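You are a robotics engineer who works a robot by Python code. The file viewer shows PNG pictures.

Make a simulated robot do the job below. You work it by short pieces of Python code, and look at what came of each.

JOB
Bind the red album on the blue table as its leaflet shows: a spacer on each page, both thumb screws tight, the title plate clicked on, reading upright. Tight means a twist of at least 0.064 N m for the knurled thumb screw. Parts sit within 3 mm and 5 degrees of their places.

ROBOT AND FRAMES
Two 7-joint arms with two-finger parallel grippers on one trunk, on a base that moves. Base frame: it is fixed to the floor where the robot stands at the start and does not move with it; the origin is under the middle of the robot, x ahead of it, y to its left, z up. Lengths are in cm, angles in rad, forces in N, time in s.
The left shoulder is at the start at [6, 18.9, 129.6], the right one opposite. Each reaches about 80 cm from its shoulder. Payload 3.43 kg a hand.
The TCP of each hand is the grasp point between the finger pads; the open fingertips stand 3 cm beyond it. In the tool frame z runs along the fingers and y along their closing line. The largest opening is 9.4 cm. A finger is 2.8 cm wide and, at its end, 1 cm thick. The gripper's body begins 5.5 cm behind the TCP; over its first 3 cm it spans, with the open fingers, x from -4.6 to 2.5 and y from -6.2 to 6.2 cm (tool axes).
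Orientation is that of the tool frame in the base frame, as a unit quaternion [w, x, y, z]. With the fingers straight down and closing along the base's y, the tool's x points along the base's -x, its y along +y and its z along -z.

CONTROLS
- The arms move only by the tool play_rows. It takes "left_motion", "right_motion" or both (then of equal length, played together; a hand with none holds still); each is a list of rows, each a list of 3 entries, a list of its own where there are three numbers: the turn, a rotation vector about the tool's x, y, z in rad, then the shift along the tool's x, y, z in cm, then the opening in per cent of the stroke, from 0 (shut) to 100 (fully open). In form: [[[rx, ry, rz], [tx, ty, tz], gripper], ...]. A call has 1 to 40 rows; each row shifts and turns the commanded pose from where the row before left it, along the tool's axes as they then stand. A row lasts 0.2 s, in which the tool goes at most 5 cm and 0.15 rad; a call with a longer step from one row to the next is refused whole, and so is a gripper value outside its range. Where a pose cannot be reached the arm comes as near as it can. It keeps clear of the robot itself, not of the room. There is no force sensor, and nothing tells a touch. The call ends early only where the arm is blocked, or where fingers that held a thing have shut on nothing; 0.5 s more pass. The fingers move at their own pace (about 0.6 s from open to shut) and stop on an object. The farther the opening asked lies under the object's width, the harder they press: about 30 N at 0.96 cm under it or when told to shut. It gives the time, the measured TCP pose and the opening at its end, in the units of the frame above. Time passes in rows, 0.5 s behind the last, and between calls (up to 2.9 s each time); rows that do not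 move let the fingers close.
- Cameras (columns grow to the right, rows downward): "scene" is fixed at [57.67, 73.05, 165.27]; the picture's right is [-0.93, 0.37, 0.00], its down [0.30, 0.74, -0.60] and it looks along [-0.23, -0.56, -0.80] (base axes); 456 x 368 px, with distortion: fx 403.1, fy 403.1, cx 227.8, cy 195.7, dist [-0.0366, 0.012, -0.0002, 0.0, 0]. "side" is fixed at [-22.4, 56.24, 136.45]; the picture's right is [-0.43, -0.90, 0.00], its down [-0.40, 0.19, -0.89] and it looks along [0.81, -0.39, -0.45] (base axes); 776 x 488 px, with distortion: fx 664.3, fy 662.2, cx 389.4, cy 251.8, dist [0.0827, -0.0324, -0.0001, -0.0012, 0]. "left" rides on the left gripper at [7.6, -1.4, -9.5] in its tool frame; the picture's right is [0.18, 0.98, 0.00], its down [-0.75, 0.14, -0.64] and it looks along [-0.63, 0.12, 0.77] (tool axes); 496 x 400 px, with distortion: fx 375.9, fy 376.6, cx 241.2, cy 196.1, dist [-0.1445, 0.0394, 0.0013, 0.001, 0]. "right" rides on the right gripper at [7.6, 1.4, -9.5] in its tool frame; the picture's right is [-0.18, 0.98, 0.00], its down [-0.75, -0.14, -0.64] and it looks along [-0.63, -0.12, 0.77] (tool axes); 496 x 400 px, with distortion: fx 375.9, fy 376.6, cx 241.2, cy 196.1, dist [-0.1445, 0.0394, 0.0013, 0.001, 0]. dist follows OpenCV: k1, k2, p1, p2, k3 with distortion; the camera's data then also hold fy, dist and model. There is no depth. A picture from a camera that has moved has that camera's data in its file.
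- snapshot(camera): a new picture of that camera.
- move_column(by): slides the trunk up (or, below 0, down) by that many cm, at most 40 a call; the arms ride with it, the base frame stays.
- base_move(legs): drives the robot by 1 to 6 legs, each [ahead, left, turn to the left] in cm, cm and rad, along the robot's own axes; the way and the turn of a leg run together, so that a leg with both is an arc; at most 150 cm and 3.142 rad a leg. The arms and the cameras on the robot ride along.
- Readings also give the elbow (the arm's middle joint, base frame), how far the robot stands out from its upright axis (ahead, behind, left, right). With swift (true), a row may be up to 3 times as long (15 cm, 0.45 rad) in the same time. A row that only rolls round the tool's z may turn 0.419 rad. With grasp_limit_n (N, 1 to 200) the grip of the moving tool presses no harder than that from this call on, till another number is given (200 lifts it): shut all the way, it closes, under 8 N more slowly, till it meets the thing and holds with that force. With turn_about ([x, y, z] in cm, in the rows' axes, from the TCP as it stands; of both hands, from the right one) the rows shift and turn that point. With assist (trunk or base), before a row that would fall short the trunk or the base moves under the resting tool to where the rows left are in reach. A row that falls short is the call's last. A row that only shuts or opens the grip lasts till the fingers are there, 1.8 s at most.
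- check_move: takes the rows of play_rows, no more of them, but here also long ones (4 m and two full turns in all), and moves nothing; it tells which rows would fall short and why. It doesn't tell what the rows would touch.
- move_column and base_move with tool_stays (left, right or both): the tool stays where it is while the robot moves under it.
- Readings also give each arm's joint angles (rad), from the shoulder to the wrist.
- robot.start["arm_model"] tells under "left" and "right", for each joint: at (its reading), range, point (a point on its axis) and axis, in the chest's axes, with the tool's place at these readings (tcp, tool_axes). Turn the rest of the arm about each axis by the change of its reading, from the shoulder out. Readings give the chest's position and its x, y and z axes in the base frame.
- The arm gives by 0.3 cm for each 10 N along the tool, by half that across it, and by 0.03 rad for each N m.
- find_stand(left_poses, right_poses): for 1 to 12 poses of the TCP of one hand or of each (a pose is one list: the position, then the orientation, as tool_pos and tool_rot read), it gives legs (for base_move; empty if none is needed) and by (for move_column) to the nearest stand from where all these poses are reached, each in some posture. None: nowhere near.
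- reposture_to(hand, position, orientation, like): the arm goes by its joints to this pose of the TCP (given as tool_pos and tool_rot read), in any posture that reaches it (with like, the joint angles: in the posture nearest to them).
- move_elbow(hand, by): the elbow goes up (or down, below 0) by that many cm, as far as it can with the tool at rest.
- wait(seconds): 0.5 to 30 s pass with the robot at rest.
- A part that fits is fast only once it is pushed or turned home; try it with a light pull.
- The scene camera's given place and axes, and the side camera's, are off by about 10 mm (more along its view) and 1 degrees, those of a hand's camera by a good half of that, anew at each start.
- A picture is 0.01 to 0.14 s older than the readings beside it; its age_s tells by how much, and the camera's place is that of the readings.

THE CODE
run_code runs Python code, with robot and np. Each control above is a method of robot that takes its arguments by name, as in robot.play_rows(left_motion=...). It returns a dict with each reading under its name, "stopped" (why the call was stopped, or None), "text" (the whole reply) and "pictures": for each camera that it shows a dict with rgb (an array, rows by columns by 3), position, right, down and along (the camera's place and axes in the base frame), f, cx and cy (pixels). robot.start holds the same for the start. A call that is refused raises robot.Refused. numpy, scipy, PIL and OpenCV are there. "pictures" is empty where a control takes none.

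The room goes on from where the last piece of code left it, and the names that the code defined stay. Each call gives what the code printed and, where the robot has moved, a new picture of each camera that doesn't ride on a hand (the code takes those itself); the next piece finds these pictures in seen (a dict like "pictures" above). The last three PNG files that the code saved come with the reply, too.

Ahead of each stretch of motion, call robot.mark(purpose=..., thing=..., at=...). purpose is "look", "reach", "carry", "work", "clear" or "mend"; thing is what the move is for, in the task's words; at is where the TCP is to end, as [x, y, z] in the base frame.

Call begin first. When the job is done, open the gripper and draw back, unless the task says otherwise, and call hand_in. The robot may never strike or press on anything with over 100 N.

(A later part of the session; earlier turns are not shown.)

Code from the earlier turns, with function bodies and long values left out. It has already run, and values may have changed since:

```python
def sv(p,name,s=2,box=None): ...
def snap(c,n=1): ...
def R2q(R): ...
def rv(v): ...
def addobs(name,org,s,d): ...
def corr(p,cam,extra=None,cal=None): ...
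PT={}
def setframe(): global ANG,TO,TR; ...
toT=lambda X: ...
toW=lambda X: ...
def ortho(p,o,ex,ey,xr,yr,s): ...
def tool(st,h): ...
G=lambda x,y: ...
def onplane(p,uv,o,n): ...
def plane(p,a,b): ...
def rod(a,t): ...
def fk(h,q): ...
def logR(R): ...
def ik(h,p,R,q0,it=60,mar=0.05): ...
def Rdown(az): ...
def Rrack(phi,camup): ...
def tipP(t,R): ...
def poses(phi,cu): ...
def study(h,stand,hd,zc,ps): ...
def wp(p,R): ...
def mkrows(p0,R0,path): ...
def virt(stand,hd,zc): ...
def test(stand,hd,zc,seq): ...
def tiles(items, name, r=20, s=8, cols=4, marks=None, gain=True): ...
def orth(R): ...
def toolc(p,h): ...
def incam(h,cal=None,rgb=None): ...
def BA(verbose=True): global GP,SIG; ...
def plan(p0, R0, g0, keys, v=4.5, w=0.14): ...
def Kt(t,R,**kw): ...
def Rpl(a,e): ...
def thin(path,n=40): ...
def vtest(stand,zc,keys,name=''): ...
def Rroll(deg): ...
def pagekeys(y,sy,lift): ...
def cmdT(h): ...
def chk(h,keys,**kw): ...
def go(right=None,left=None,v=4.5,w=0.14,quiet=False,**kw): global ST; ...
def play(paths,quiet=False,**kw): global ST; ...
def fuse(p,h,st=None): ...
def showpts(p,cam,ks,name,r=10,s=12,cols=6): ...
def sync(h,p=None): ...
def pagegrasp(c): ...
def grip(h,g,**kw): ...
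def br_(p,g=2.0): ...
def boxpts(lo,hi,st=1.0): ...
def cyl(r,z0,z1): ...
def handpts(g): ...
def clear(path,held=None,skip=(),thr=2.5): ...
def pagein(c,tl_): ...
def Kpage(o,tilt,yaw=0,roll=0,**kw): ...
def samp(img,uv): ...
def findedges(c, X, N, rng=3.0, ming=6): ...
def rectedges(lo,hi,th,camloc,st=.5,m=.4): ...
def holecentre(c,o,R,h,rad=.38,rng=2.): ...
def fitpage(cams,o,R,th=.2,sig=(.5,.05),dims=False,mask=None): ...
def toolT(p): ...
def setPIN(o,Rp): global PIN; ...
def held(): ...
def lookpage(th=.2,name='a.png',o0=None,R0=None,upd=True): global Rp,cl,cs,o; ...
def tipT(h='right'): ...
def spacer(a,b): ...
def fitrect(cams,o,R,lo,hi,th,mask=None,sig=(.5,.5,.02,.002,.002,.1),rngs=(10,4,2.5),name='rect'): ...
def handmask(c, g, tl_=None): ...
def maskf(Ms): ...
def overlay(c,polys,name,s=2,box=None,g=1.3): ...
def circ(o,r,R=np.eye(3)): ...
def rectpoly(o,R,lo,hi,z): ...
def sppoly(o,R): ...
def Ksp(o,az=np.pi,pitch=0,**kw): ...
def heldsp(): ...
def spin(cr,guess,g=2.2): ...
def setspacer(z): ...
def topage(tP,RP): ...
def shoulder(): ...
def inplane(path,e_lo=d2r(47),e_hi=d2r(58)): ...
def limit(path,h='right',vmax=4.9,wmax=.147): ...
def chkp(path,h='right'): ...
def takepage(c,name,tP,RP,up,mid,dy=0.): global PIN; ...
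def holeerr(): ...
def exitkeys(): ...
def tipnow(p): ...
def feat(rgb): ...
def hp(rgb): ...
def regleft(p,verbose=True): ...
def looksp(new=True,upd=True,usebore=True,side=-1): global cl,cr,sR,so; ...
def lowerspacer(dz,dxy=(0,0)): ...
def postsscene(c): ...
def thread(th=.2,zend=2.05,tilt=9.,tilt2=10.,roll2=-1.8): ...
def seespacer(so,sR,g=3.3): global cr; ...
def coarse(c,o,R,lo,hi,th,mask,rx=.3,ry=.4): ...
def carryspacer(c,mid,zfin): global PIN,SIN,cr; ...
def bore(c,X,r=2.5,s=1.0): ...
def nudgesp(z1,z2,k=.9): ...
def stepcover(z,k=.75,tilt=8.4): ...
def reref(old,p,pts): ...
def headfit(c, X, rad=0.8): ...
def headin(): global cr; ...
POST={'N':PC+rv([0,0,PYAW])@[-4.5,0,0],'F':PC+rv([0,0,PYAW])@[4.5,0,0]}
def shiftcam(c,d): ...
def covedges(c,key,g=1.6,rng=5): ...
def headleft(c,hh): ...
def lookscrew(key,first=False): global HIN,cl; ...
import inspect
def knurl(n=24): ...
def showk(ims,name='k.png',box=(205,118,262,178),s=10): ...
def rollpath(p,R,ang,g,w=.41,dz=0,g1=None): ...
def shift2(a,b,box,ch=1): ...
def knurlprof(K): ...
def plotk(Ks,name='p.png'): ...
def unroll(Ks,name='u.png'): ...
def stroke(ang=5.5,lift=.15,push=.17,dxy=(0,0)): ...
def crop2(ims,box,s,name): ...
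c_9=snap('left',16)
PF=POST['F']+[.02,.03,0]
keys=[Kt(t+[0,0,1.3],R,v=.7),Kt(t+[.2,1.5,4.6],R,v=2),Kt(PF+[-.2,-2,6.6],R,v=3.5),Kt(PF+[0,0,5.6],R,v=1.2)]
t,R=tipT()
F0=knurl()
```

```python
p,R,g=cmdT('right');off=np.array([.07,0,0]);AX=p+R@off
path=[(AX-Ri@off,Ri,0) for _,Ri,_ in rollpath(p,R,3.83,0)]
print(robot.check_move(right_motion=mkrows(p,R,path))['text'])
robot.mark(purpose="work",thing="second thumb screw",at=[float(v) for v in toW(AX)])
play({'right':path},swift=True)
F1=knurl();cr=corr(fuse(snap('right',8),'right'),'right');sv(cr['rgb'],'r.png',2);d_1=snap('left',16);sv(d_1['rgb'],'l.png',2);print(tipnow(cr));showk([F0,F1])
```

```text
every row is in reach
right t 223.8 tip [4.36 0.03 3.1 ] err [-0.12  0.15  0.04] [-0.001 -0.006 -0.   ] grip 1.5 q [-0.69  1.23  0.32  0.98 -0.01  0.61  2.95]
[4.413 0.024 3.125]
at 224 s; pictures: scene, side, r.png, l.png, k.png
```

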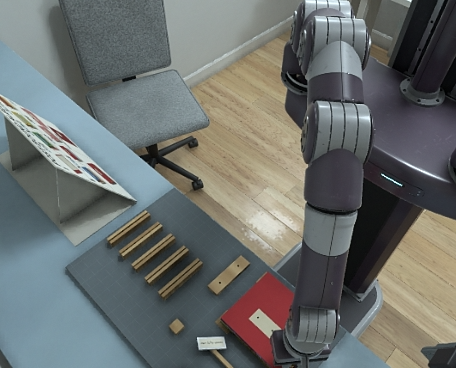

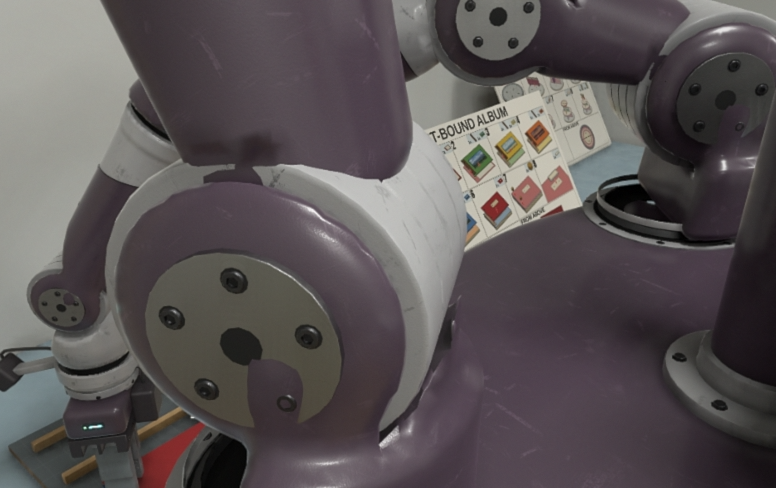

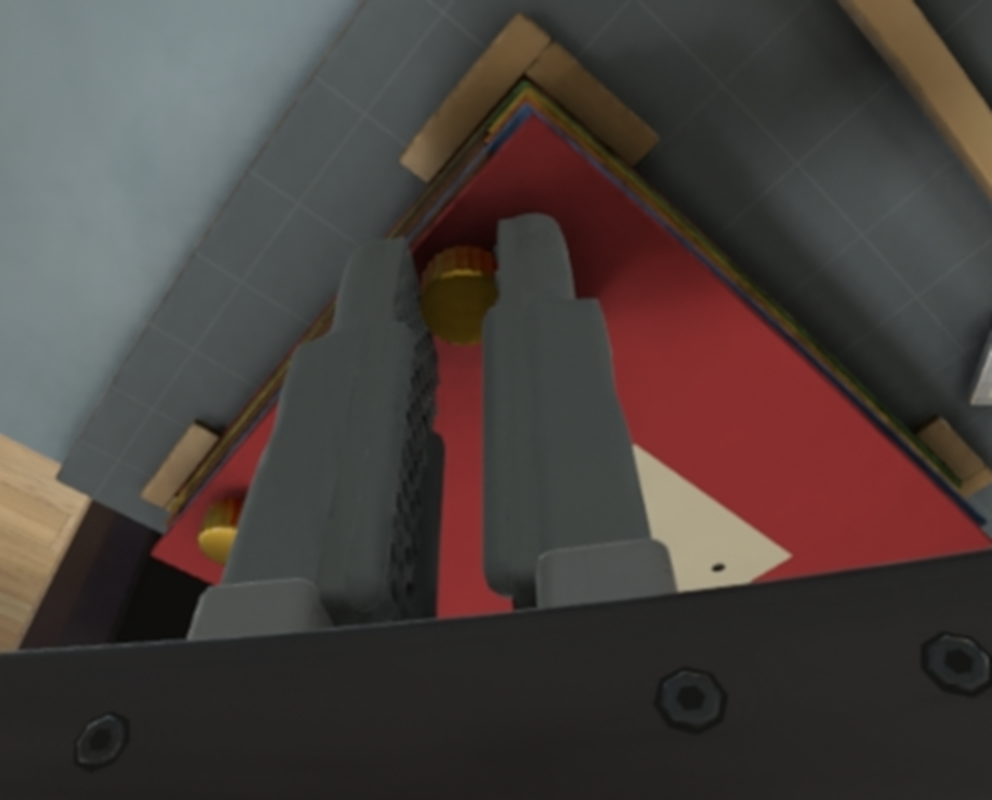

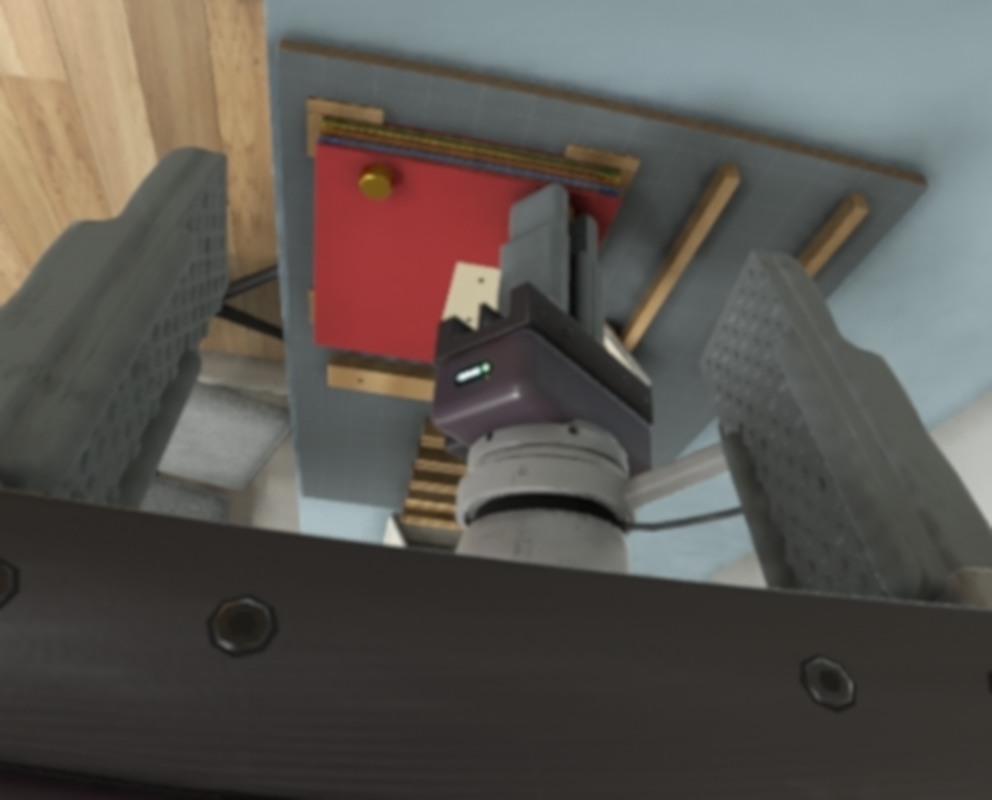

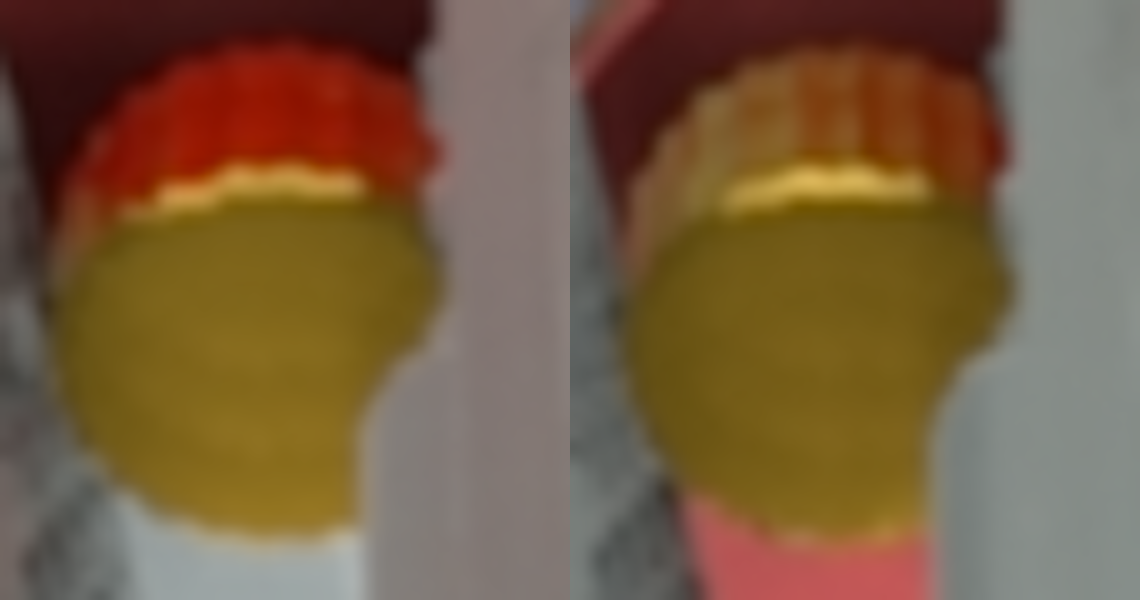

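```python
def stroke(ang=5.85,lift=.13,push=.17,dxy=(0,0),fwd=None,thing="second thumb screw",**kw):
    p,R,g=cmdT('right');p1=p+[dxy[0],dxy[1],lift]
    robot.mark(purpose="reach",thing=thing,at=[float(v) for v in toW(p1)])
    back=rollpath(p1,R,-ang,2.5);R1=back[-1][1]
    if not play({'right':[(p,R,2.5),(p1,R,2.5)]+back+[(p1,R1,0)]},**kw): return
    Ka=knurl();p2=p1+[0,0,-push]
    robot.mark(purpose="work",thing=thing,at=[float(v) for v in toW(p2)])
    play({'right':[(p2,R1,0)]+rollpath(p2,R1,fwd or ang,0)})
    return Ka,knurl()
p,R,g=cmdT('right')
F2,F3=stroke(5.85,.12,.17,(AX-p)[:2])
cr=corr(fuse(snap('right',8),'right'),'right');print(tipnow(cr),tipT()[0])
unroll([F1,F2,F3]);crop2([F1,F2,F3],(190,95,270,185),6,'k.png')
B4={'jigtop':(248,2,282,28),'jigL':(196,70,218,94),'jigR':(312,58,334,86),'cov':(256,48,276,66),'headrim':(216,130,244,144),'headlow':(222,162,238,178)}
def cmp(A,B):
    for k,b in B4.items():
        try: print(k,shift2(A,B,b,2 if k=='headlow' else 1)[0],end='; ')
        except Exception: print(k,'fail',end='; ')
    print()
cmp(F1,F3)
```

```text
right t 228.6 tip [4.44 0.1  3.09] err [-0.06  0.18 -0.09] [-0.004  0.002  0.006] grip 1.49 q [-0.69  1.24  0.33  0.96 -0.    0.62 -2.91]
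right t 232.5 tip [ 4.45 -0.02  2.86] err [-0.06  0.05 -0.15] [-0.004 -0.001 -0.003] grip 1.49 q [-0.69  1.23  0.35  0.94 -0.01  0.62  2.95]
[ 4.465 -0.048  2.976] [ 4.505 -0.066  3.01 ]
jigtop [ 1.43 -0.93]; jigL [-0.41 -0.28]; jigR [1.37 0.61]; cov [-0.26  0.15]; headrim [1.27 1.91]; headlow [-3.19  1.38];
at 232 s; pictures: scene, side, u.png, k.png
```

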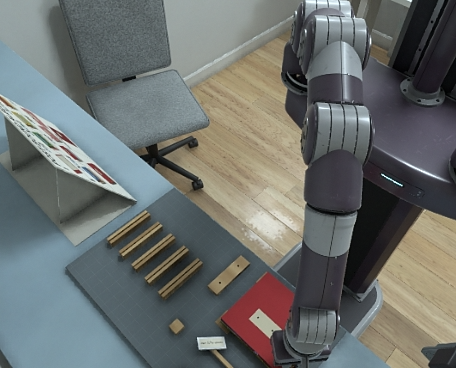

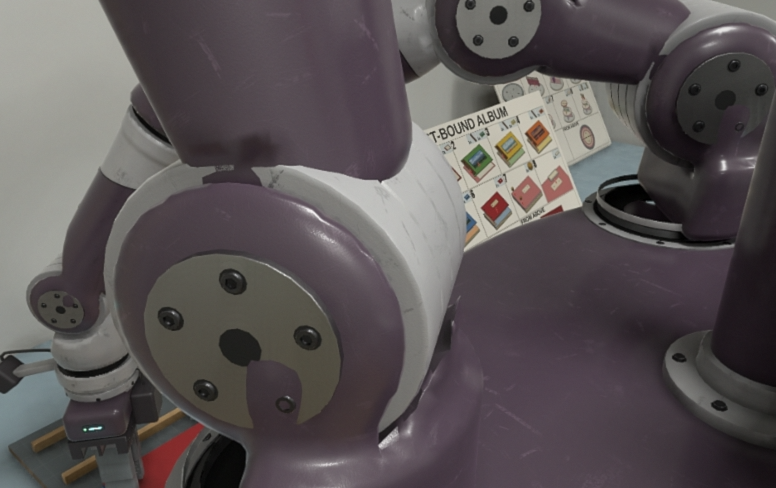

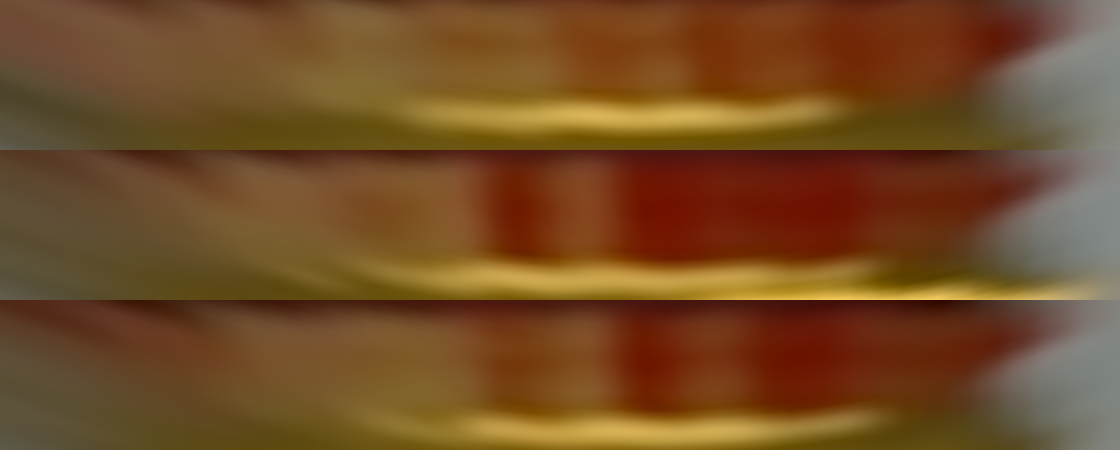

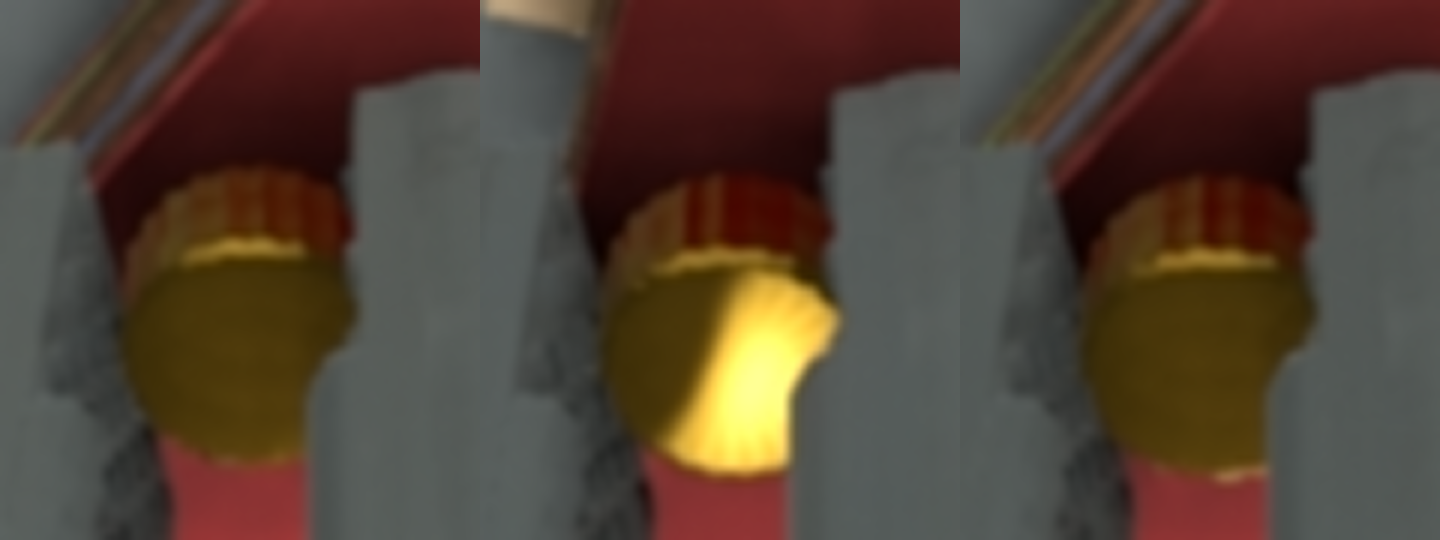

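```python
F4,F5=stroke(5.85,.12,.17)
cr=corr(fuse(snap('right',8),'right'),'right');print(tipnow(cr),tipT()[0])
unroll([F3,F4,F5]);crop2([F3,F4,F5],(190,95,270,185),6,'k.png');cmp(F3,F5)
```

```text
right t 237.5 tip [ 4.52 -0.01  3.16] err [0.   0.07 0.03] [-0.006 -0.002  0.004] grip 1.5 q [-0.69  1.23  0.35  0.93 -0.    0.63 -2.91]
right t 241.3 tip [ 4.45 -0.05  2.99] err [-0.05  0.03  0.03] [-0.002  0.002 -0.   ] grip 1.5 q [-0.69  1.22  0.36  0.93  0.    0.63  2.94]
[4.479 0.011 3.012] [ 4.505 -0.066  2.96 ]
jigtop [0.37 3.22]; jigL [1.21 2.06]; jigR [0.03 2.48]; cov [0.92 2.09]; headrim [1.33 0.12]; headlow [ 0.37 -0.35];
at 241 s; pictures: scene, side, u.png, k.png
```

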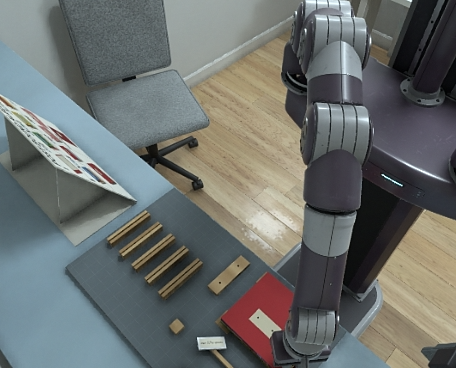

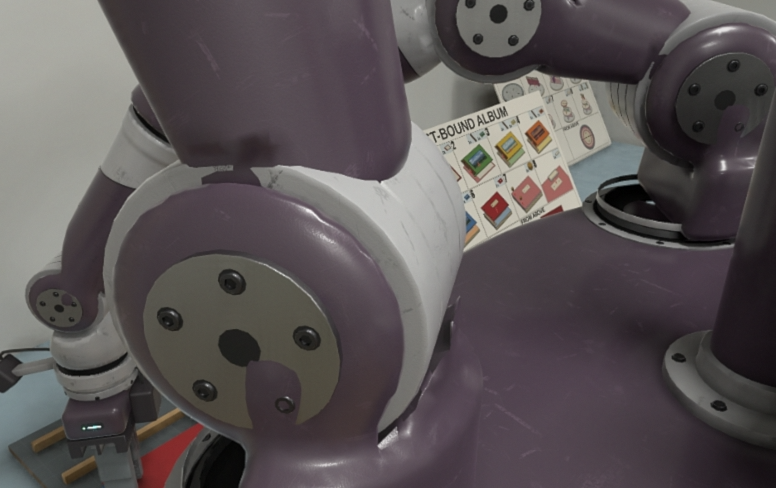

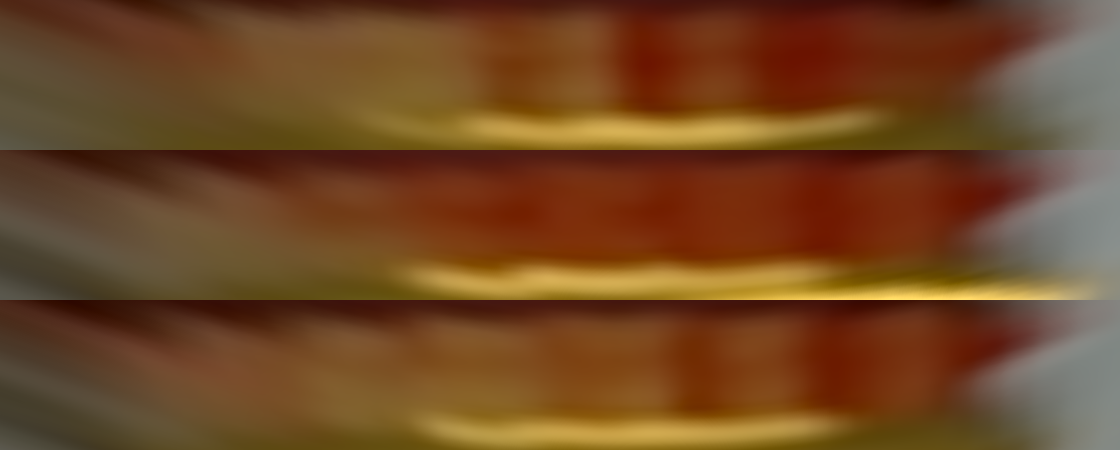

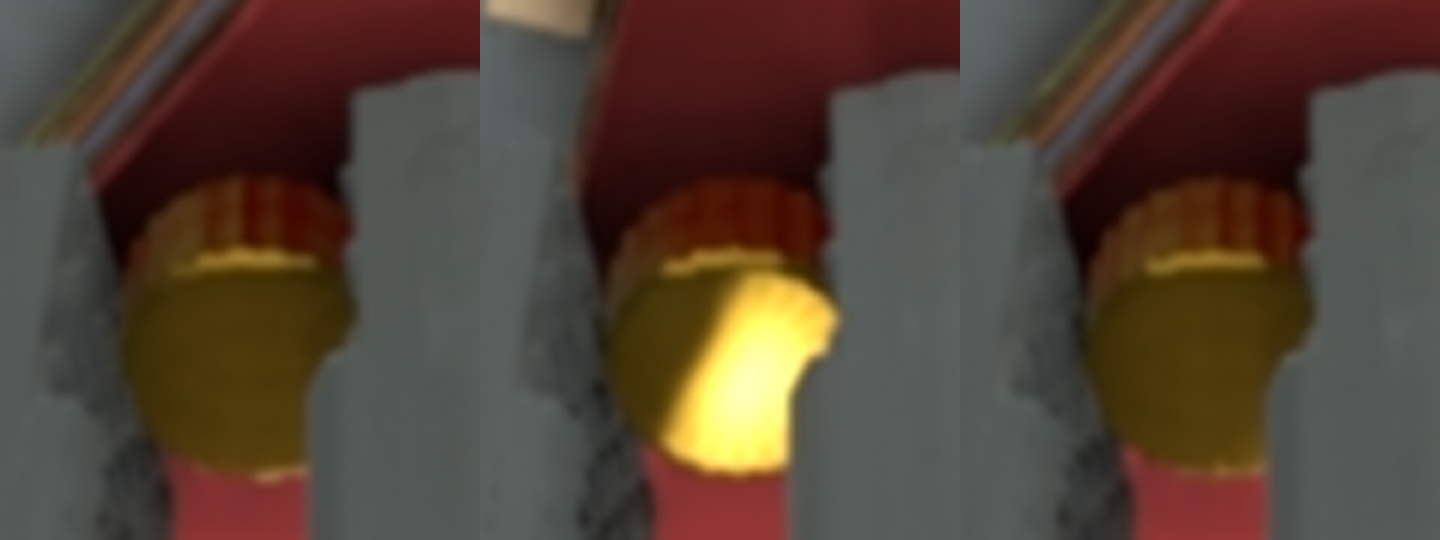

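```python
F6,F7=stroke(5.85,.12,.16)
cr=corr(fuse(snap('right',8),'right'),'right');print(tipnow(cr),tipT()[0]);d_4=snap('left',16)
unroll([F5,F6,F7]);crop2([F5,F6,F7],(190,95,270,185),6,'k.png');cmp(F5,F7)
```

```text
right t 246.7 tip [ 4.45 -0.01  3.1 ] err [-0.06  0.07  0.02] [-0.002 -0.002  0.005] grip 1.5 q [-0.69  1.22  0.37  0.92 -0.    0.63 -2.91]
right t 250.5 tip [4.52 0.07 2.93] err [0.   0.14 0.01] [-0.001 -0.004 -0.   ] grip 1.49 q [-0.69  1.22  0.38  0.92 -0.    0.62  2.94]
[4.567 0.072 2.903] [ 4.505 -0.066  2.92 ]
jigtop [-0.13  0.53]; jigL [-0.88  1.51]; jigR [0.56 1.21]; cov [0.13 2.52]; headrim [1.26 2.15]; headlow [0.46 2.23];
at 251 s; pictures: scene, side, u.png, k.png
```

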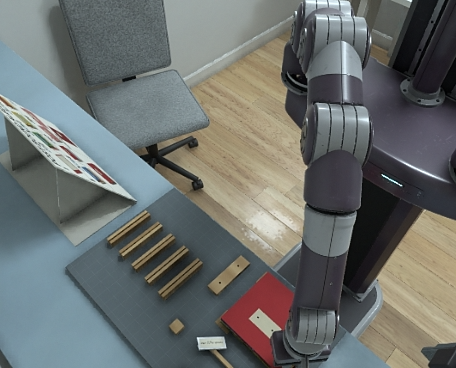

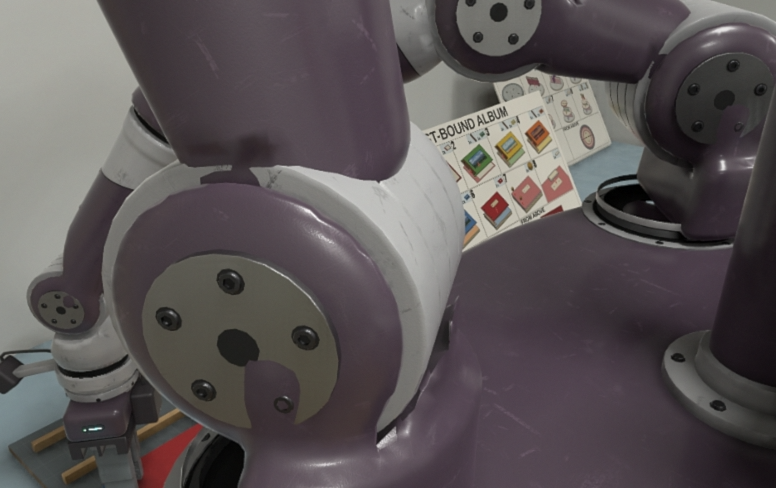

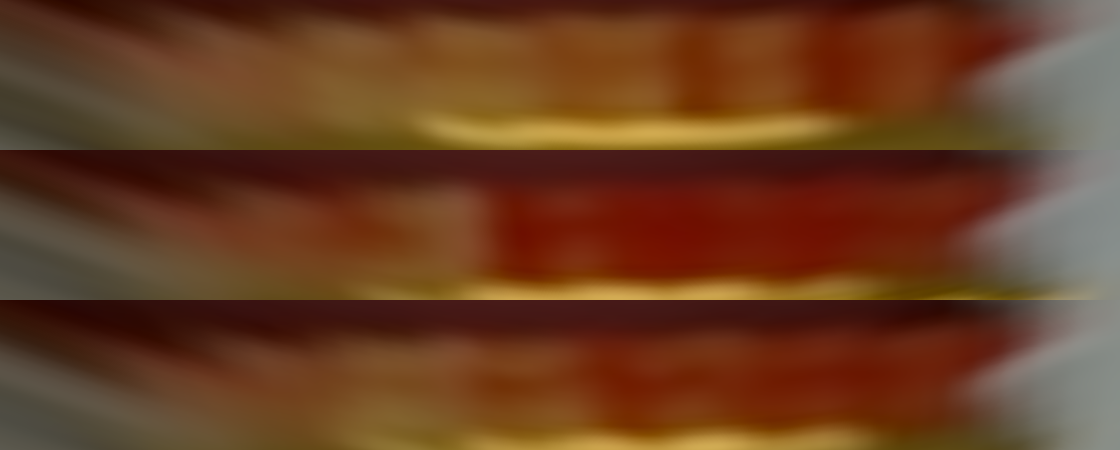

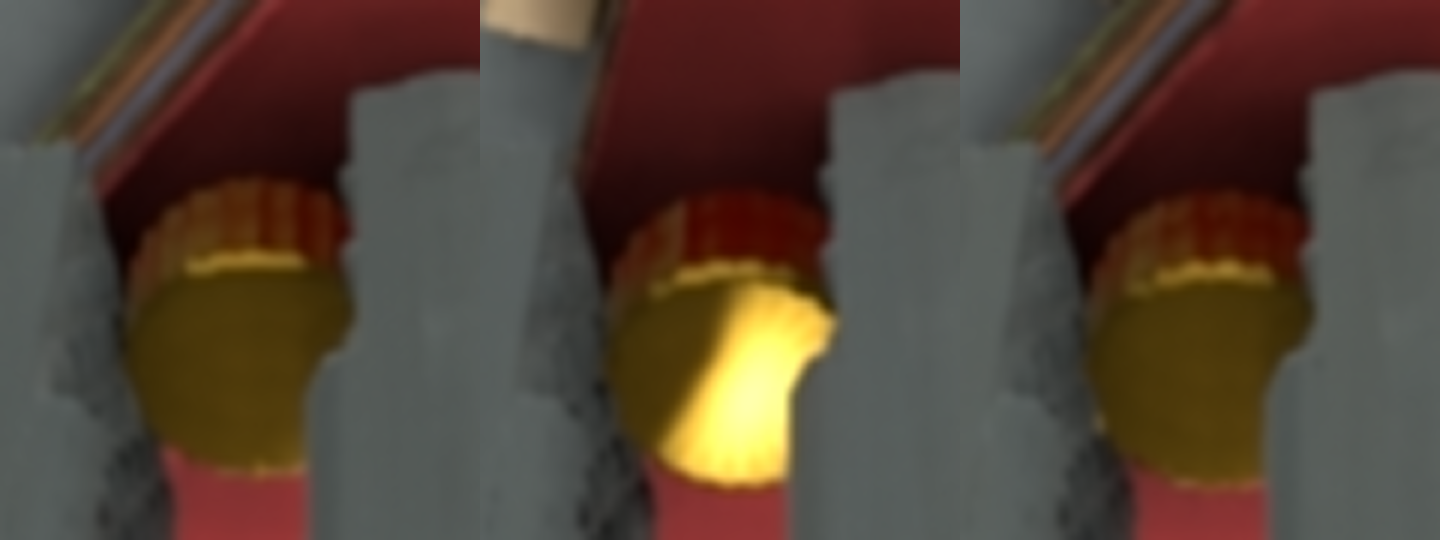

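```python
F8,F9=stroke(5.85,.12,.14,(-.05,-.03),fwd=5.45,grasp_limit_n=22)
cr=corr(fuse(snap('right',8),'right'),'right');print(tipnow(cr),tipT()[0]);d_5=snap('left',16)
p,R,g=cmdT('right')
play({'right':rollpath(p,R,.393,0,w=.22)});F10=knurl();d_6=snap('left',16)
unroll([F8,F9,F10]);crop2([F8,F9,F10],(190,95,270,185),6,'k.png');cmp(F7,F10);crop2([d_4['rgb'],d_6['rgb']],(145,40,330,200),4,'l.png')
```

```text
right t 256.3 tip [ 4.34 -0.06  2.9 ] err [-0.11  0.04 -0.14] [ 0.    -0.    -0.001] grip 1.49 q [-0.69  1.21  0.38  0.92  0.    0.62 -2.91]
right t 259.9 tip [ 4.37 -0.03  2.86] err [-0.09  0.07 -0.04] [-0.002 -0.001  0.003] grip 1.49 q [-0.69  1.22  0.38  0.92 -0.    0.62  2.54]
[ 4.393 -0.04   2.895] [ 4.455 -0.096  2.9  ]
right t 261.1 tip [ 4.36 -0.06  2.92] err [-0.1   0.04  0.02] [ 0.001 -0.002  0.   ] grip 1.46 q [-0.69  1.21  0.39  0.92  0.    0.62  2.93]
jigtop [ 0.48 -3.83]; jigL [-0.51 -3.4 ]; jigR [-0.01 -2.48]; cov [-0.06 -3.6 ]; headrim [-0.39 -3.62]; headlow [ 0.67 -3.08];
at 261 s; pictures: scene, side, u.png, k.png, l.png
```

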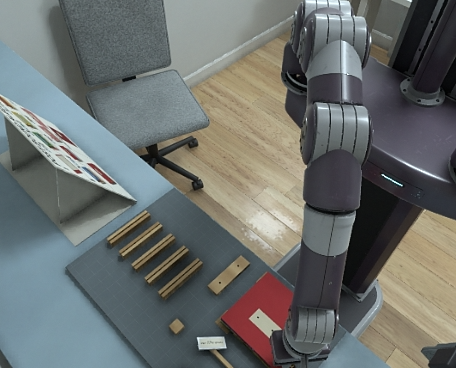

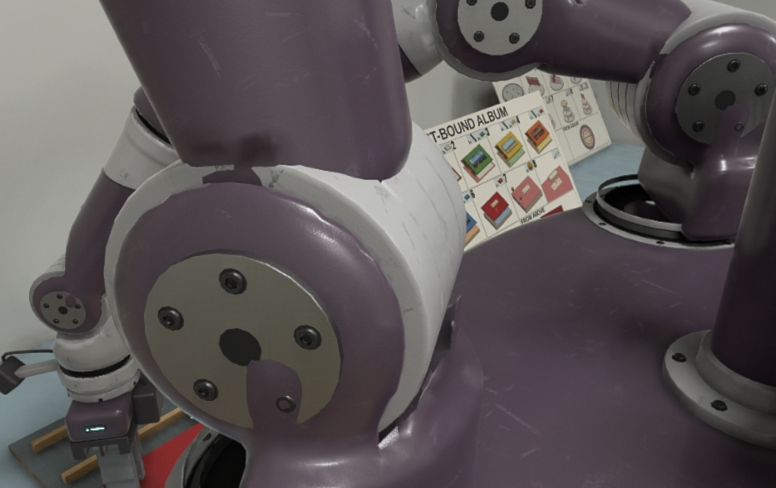

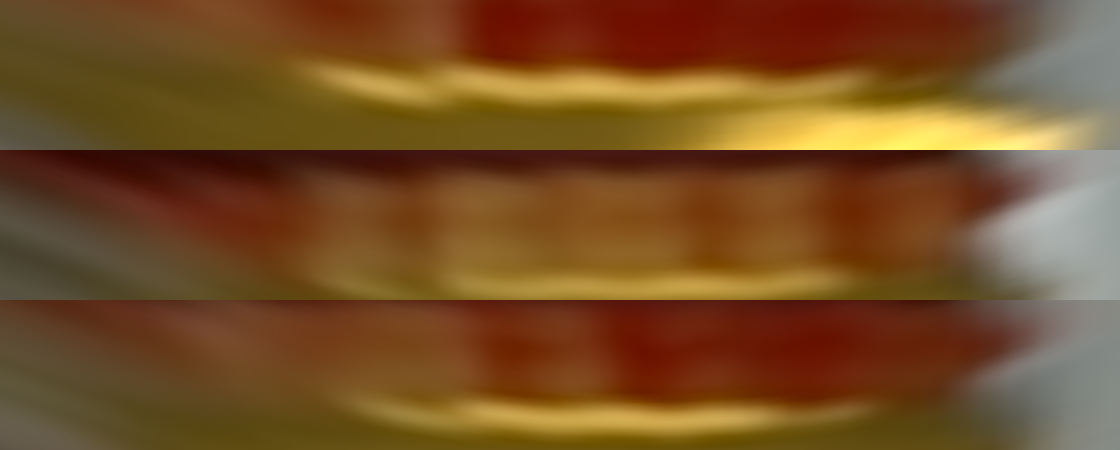

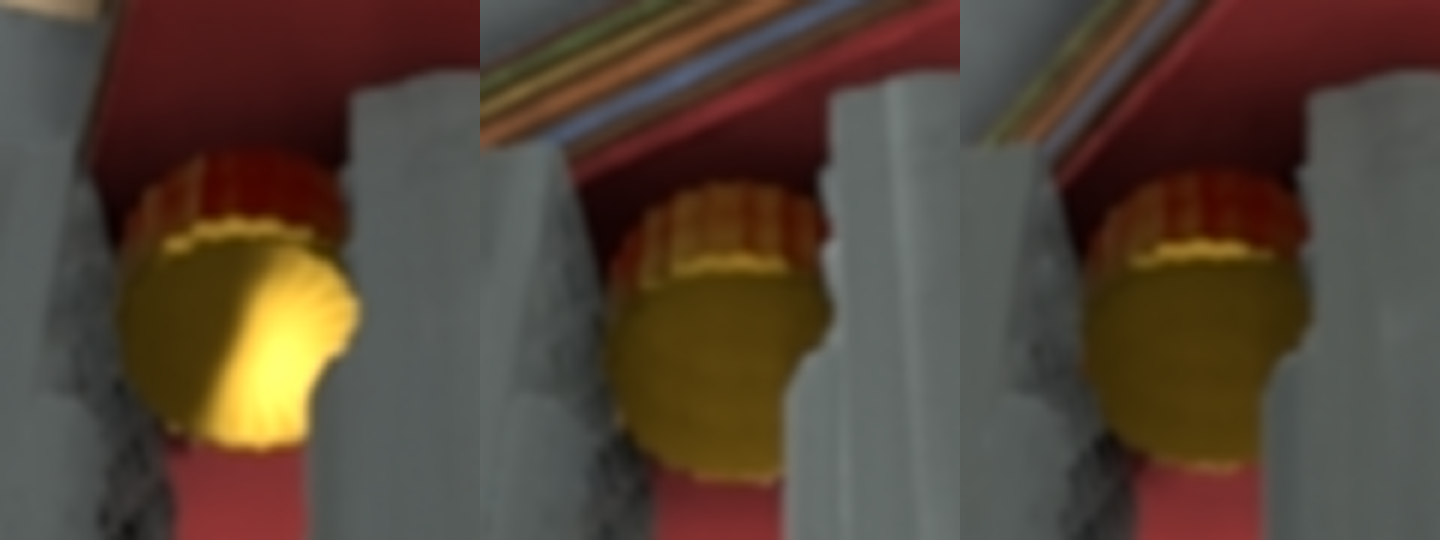

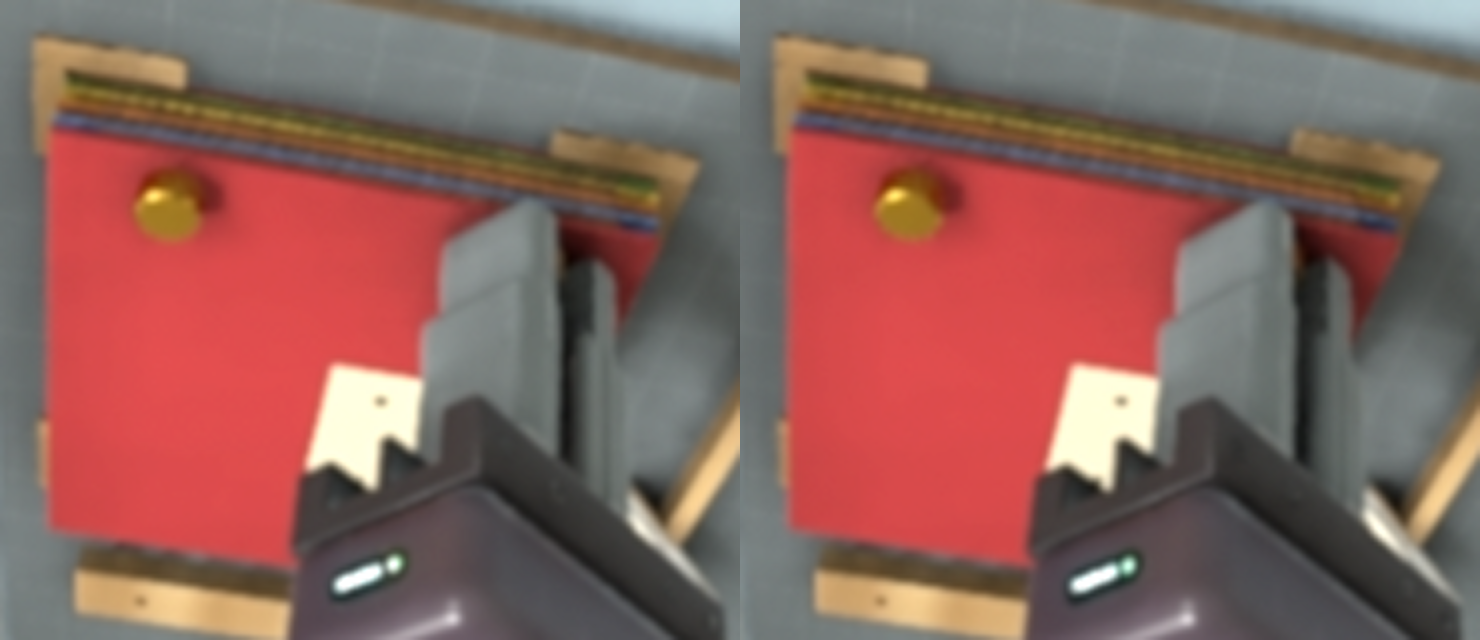

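```python
print({k:toT(PT[k]).round(2) for k in('t1','t2','t3','t4')})
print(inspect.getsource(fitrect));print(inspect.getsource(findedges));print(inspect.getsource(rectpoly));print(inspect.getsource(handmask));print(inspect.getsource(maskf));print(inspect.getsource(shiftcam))
TP=np.array([toT(PT[k]) for k in('t1','t2','t3','t4','t1')])
clP=regleft(fuse(c_9,'left'));cs=corr(snap('scene',24),'scene')
overlay(clP,[TP],'l.png',12,(275,145,345,215),g=1.0);overlay(cs,[TP],'s.png',16,(185,322,245,368),g=1.0)
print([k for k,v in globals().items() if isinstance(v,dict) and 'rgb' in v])
```

```text
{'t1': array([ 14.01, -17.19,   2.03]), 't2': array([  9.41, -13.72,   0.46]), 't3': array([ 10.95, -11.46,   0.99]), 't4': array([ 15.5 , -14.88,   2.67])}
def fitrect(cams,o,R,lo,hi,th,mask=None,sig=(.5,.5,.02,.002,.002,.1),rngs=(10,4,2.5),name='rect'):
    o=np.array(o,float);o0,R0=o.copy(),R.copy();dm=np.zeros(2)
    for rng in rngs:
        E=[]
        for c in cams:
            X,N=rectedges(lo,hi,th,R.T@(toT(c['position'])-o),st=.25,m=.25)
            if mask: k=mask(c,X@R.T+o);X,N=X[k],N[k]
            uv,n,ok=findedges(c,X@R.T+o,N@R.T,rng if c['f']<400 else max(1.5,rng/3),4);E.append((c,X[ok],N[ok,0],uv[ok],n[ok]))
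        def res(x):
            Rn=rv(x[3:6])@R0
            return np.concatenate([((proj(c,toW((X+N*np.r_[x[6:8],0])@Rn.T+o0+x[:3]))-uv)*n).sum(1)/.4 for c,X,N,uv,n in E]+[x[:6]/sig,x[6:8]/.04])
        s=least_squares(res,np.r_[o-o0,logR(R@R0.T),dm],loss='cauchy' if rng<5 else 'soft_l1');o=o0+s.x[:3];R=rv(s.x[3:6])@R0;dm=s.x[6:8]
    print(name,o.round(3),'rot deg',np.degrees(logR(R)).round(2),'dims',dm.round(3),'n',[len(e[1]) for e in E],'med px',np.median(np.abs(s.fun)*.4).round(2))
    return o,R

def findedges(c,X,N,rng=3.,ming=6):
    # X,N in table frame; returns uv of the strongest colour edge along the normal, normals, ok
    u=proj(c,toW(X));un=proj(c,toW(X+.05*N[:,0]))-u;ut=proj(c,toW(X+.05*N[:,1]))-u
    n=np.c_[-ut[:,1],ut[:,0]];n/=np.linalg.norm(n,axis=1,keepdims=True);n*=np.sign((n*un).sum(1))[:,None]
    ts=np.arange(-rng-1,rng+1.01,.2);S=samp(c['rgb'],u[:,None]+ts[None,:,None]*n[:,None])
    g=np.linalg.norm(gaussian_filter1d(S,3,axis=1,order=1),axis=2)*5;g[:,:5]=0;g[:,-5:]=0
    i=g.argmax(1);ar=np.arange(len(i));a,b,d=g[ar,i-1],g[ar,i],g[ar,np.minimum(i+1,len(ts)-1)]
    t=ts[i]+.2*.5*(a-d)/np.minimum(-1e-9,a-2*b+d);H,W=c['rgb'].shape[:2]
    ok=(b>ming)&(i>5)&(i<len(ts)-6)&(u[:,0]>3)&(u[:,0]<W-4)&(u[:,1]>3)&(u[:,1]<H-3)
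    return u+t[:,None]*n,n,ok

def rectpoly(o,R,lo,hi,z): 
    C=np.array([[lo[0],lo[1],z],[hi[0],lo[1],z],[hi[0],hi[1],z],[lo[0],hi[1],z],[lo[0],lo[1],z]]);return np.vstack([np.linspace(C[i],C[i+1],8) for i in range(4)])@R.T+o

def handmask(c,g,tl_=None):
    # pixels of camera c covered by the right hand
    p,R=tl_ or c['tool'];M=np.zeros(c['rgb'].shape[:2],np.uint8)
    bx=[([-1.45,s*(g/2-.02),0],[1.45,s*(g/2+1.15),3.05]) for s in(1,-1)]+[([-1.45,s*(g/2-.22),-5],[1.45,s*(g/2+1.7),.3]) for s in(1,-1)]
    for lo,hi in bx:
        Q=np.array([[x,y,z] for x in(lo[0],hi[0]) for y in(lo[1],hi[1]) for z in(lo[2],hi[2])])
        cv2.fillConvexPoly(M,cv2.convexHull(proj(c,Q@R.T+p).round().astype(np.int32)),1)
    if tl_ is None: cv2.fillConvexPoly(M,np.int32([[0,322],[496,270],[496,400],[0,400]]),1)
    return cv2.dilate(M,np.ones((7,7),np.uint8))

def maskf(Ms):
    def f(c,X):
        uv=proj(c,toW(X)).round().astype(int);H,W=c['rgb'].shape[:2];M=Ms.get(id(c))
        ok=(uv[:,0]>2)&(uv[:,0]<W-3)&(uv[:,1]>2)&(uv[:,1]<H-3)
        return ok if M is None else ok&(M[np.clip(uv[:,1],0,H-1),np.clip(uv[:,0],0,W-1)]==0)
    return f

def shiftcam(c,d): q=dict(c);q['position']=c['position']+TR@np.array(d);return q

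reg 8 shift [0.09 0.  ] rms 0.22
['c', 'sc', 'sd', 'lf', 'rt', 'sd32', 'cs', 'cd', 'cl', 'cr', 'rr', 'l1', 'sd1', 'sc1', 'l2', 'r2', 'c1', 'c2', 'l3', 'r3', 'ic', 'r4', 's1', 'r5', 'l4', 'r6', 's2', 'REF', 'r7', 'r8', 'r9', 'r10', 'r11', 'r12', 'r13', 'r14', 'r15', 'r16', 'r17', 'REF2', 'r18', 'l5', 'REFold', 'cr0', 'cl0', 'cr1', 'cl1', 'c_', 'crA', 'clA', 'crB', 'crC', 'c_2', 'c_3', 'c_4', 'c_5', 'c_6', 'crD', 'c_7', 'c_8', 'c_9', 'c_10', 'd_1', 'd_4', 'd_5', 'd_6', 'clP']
at 261 s; pictures: l.png, s.png
```

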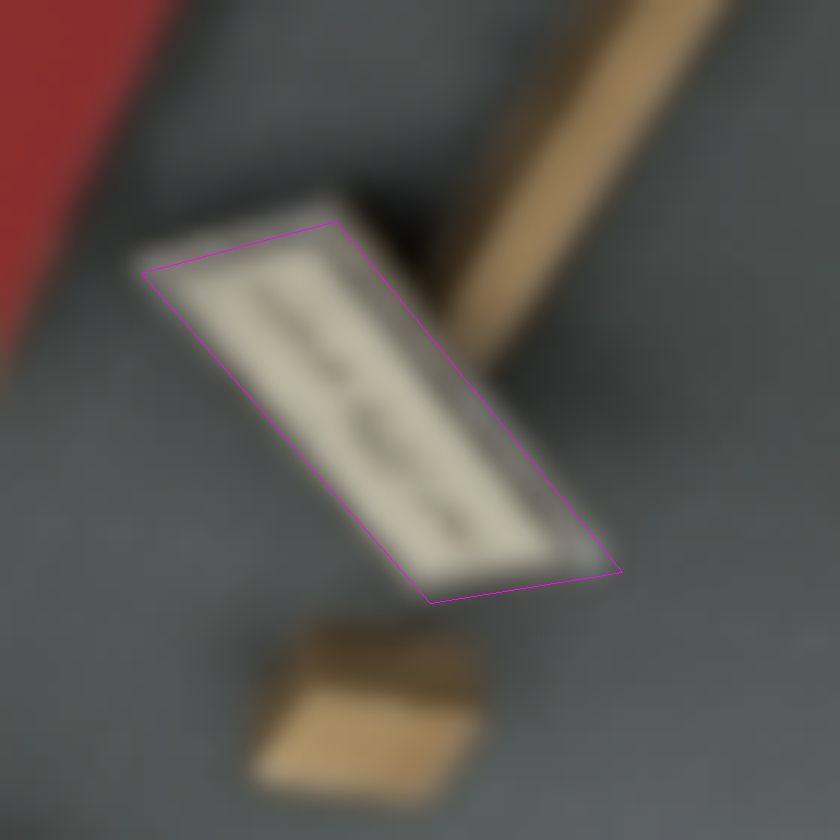

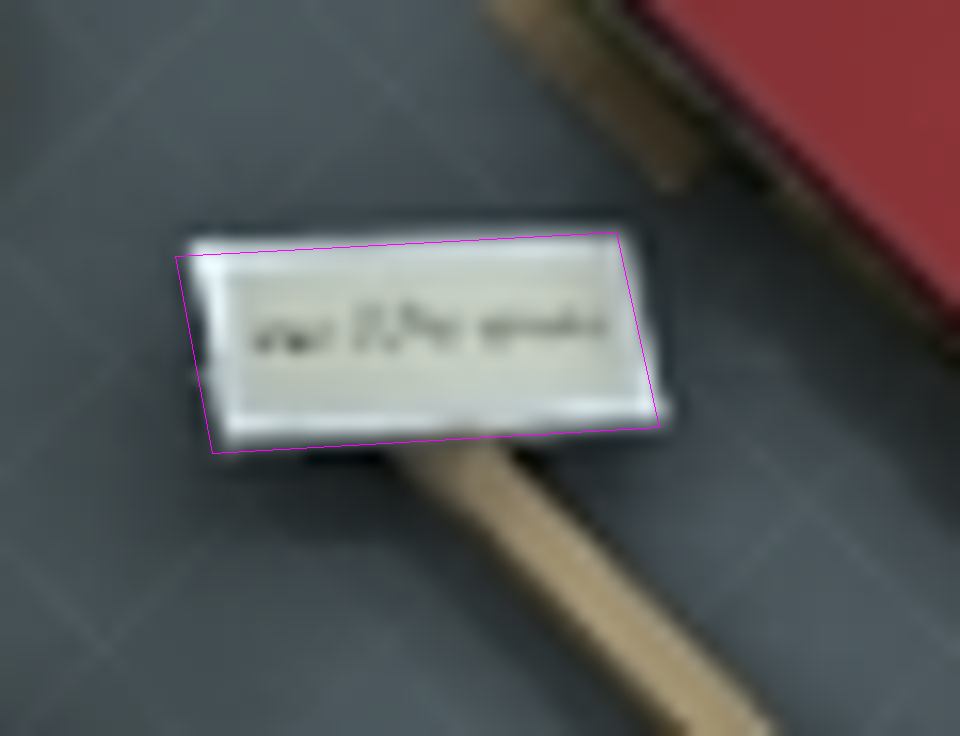

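```python
T4=TP[:4];oP=T4.mean(0)+[-.1,0,0];ex=(T4[1]+T4[2]-T4[0]-T4[3]);ex/=np.linalg.norm(ex);ey=(T4[0]+T4[1]-T4[2]-T4[3]);ey-=ex*(ey@ex);ey/=np.linalg.norm(ey);RP=np.c_[ex,ey,np.cross(ex,ey)]
print(oP,RP)
FL=np.diag([1.,-1,-1]);RG=RP@FL
t,R=tipT();p,_,_=cmdT('right');az0=np.arctan2(R[1,0],R[0,0])
keys=[Kt(t+[0,0,2.3],Rdown(az0+.05),g=3.6,v=1.3),Kt(oP+6*RP[:,2],RG,g=4.6,v=3,w=.2),Kt(oP+3.3*RP[:,2],RG,v=1.3)]
path=[(p,R,3.0)]+plan(p,R,3.0,keys)
print(len(path),robot.check_move(right_motion=mkrows(p,R,path))['text'])
robot.mark(purpose="reach",thing="title plate",at=[float(v) for v in toW(oP+2.65*RP[:,2])])
play({'right':path},swift=True)
cr=corr(fuse(snap('right',16),'right'),'right');crP=cr
overlay(cr,[rectpoly(oP,RP,(-3,-1.4),(3,1.4),0)],'r.png',4,(100,0,400,260));sv(cr['rgb'],'full.png',2)
```

```text
[ 12.366 -14.312   1.54 ] [[-0.768 -0.54  -0.343]
 [ 0.579 -0.815 -0.012]
 [-0.274 -0.208  0.939]]
15 every row is in reach
right t 264.7 tip [ 11.14 -14.31   4.5 ] err [-0.1   0.05 -0.14] [-0.002 -0.001 -0.   ] grip 4.46 q [-0.43  0.82  0.87  1.06 -1.12  0.14  2.12]
at 265 s; pictures: scene, side, r.png, full.png
```

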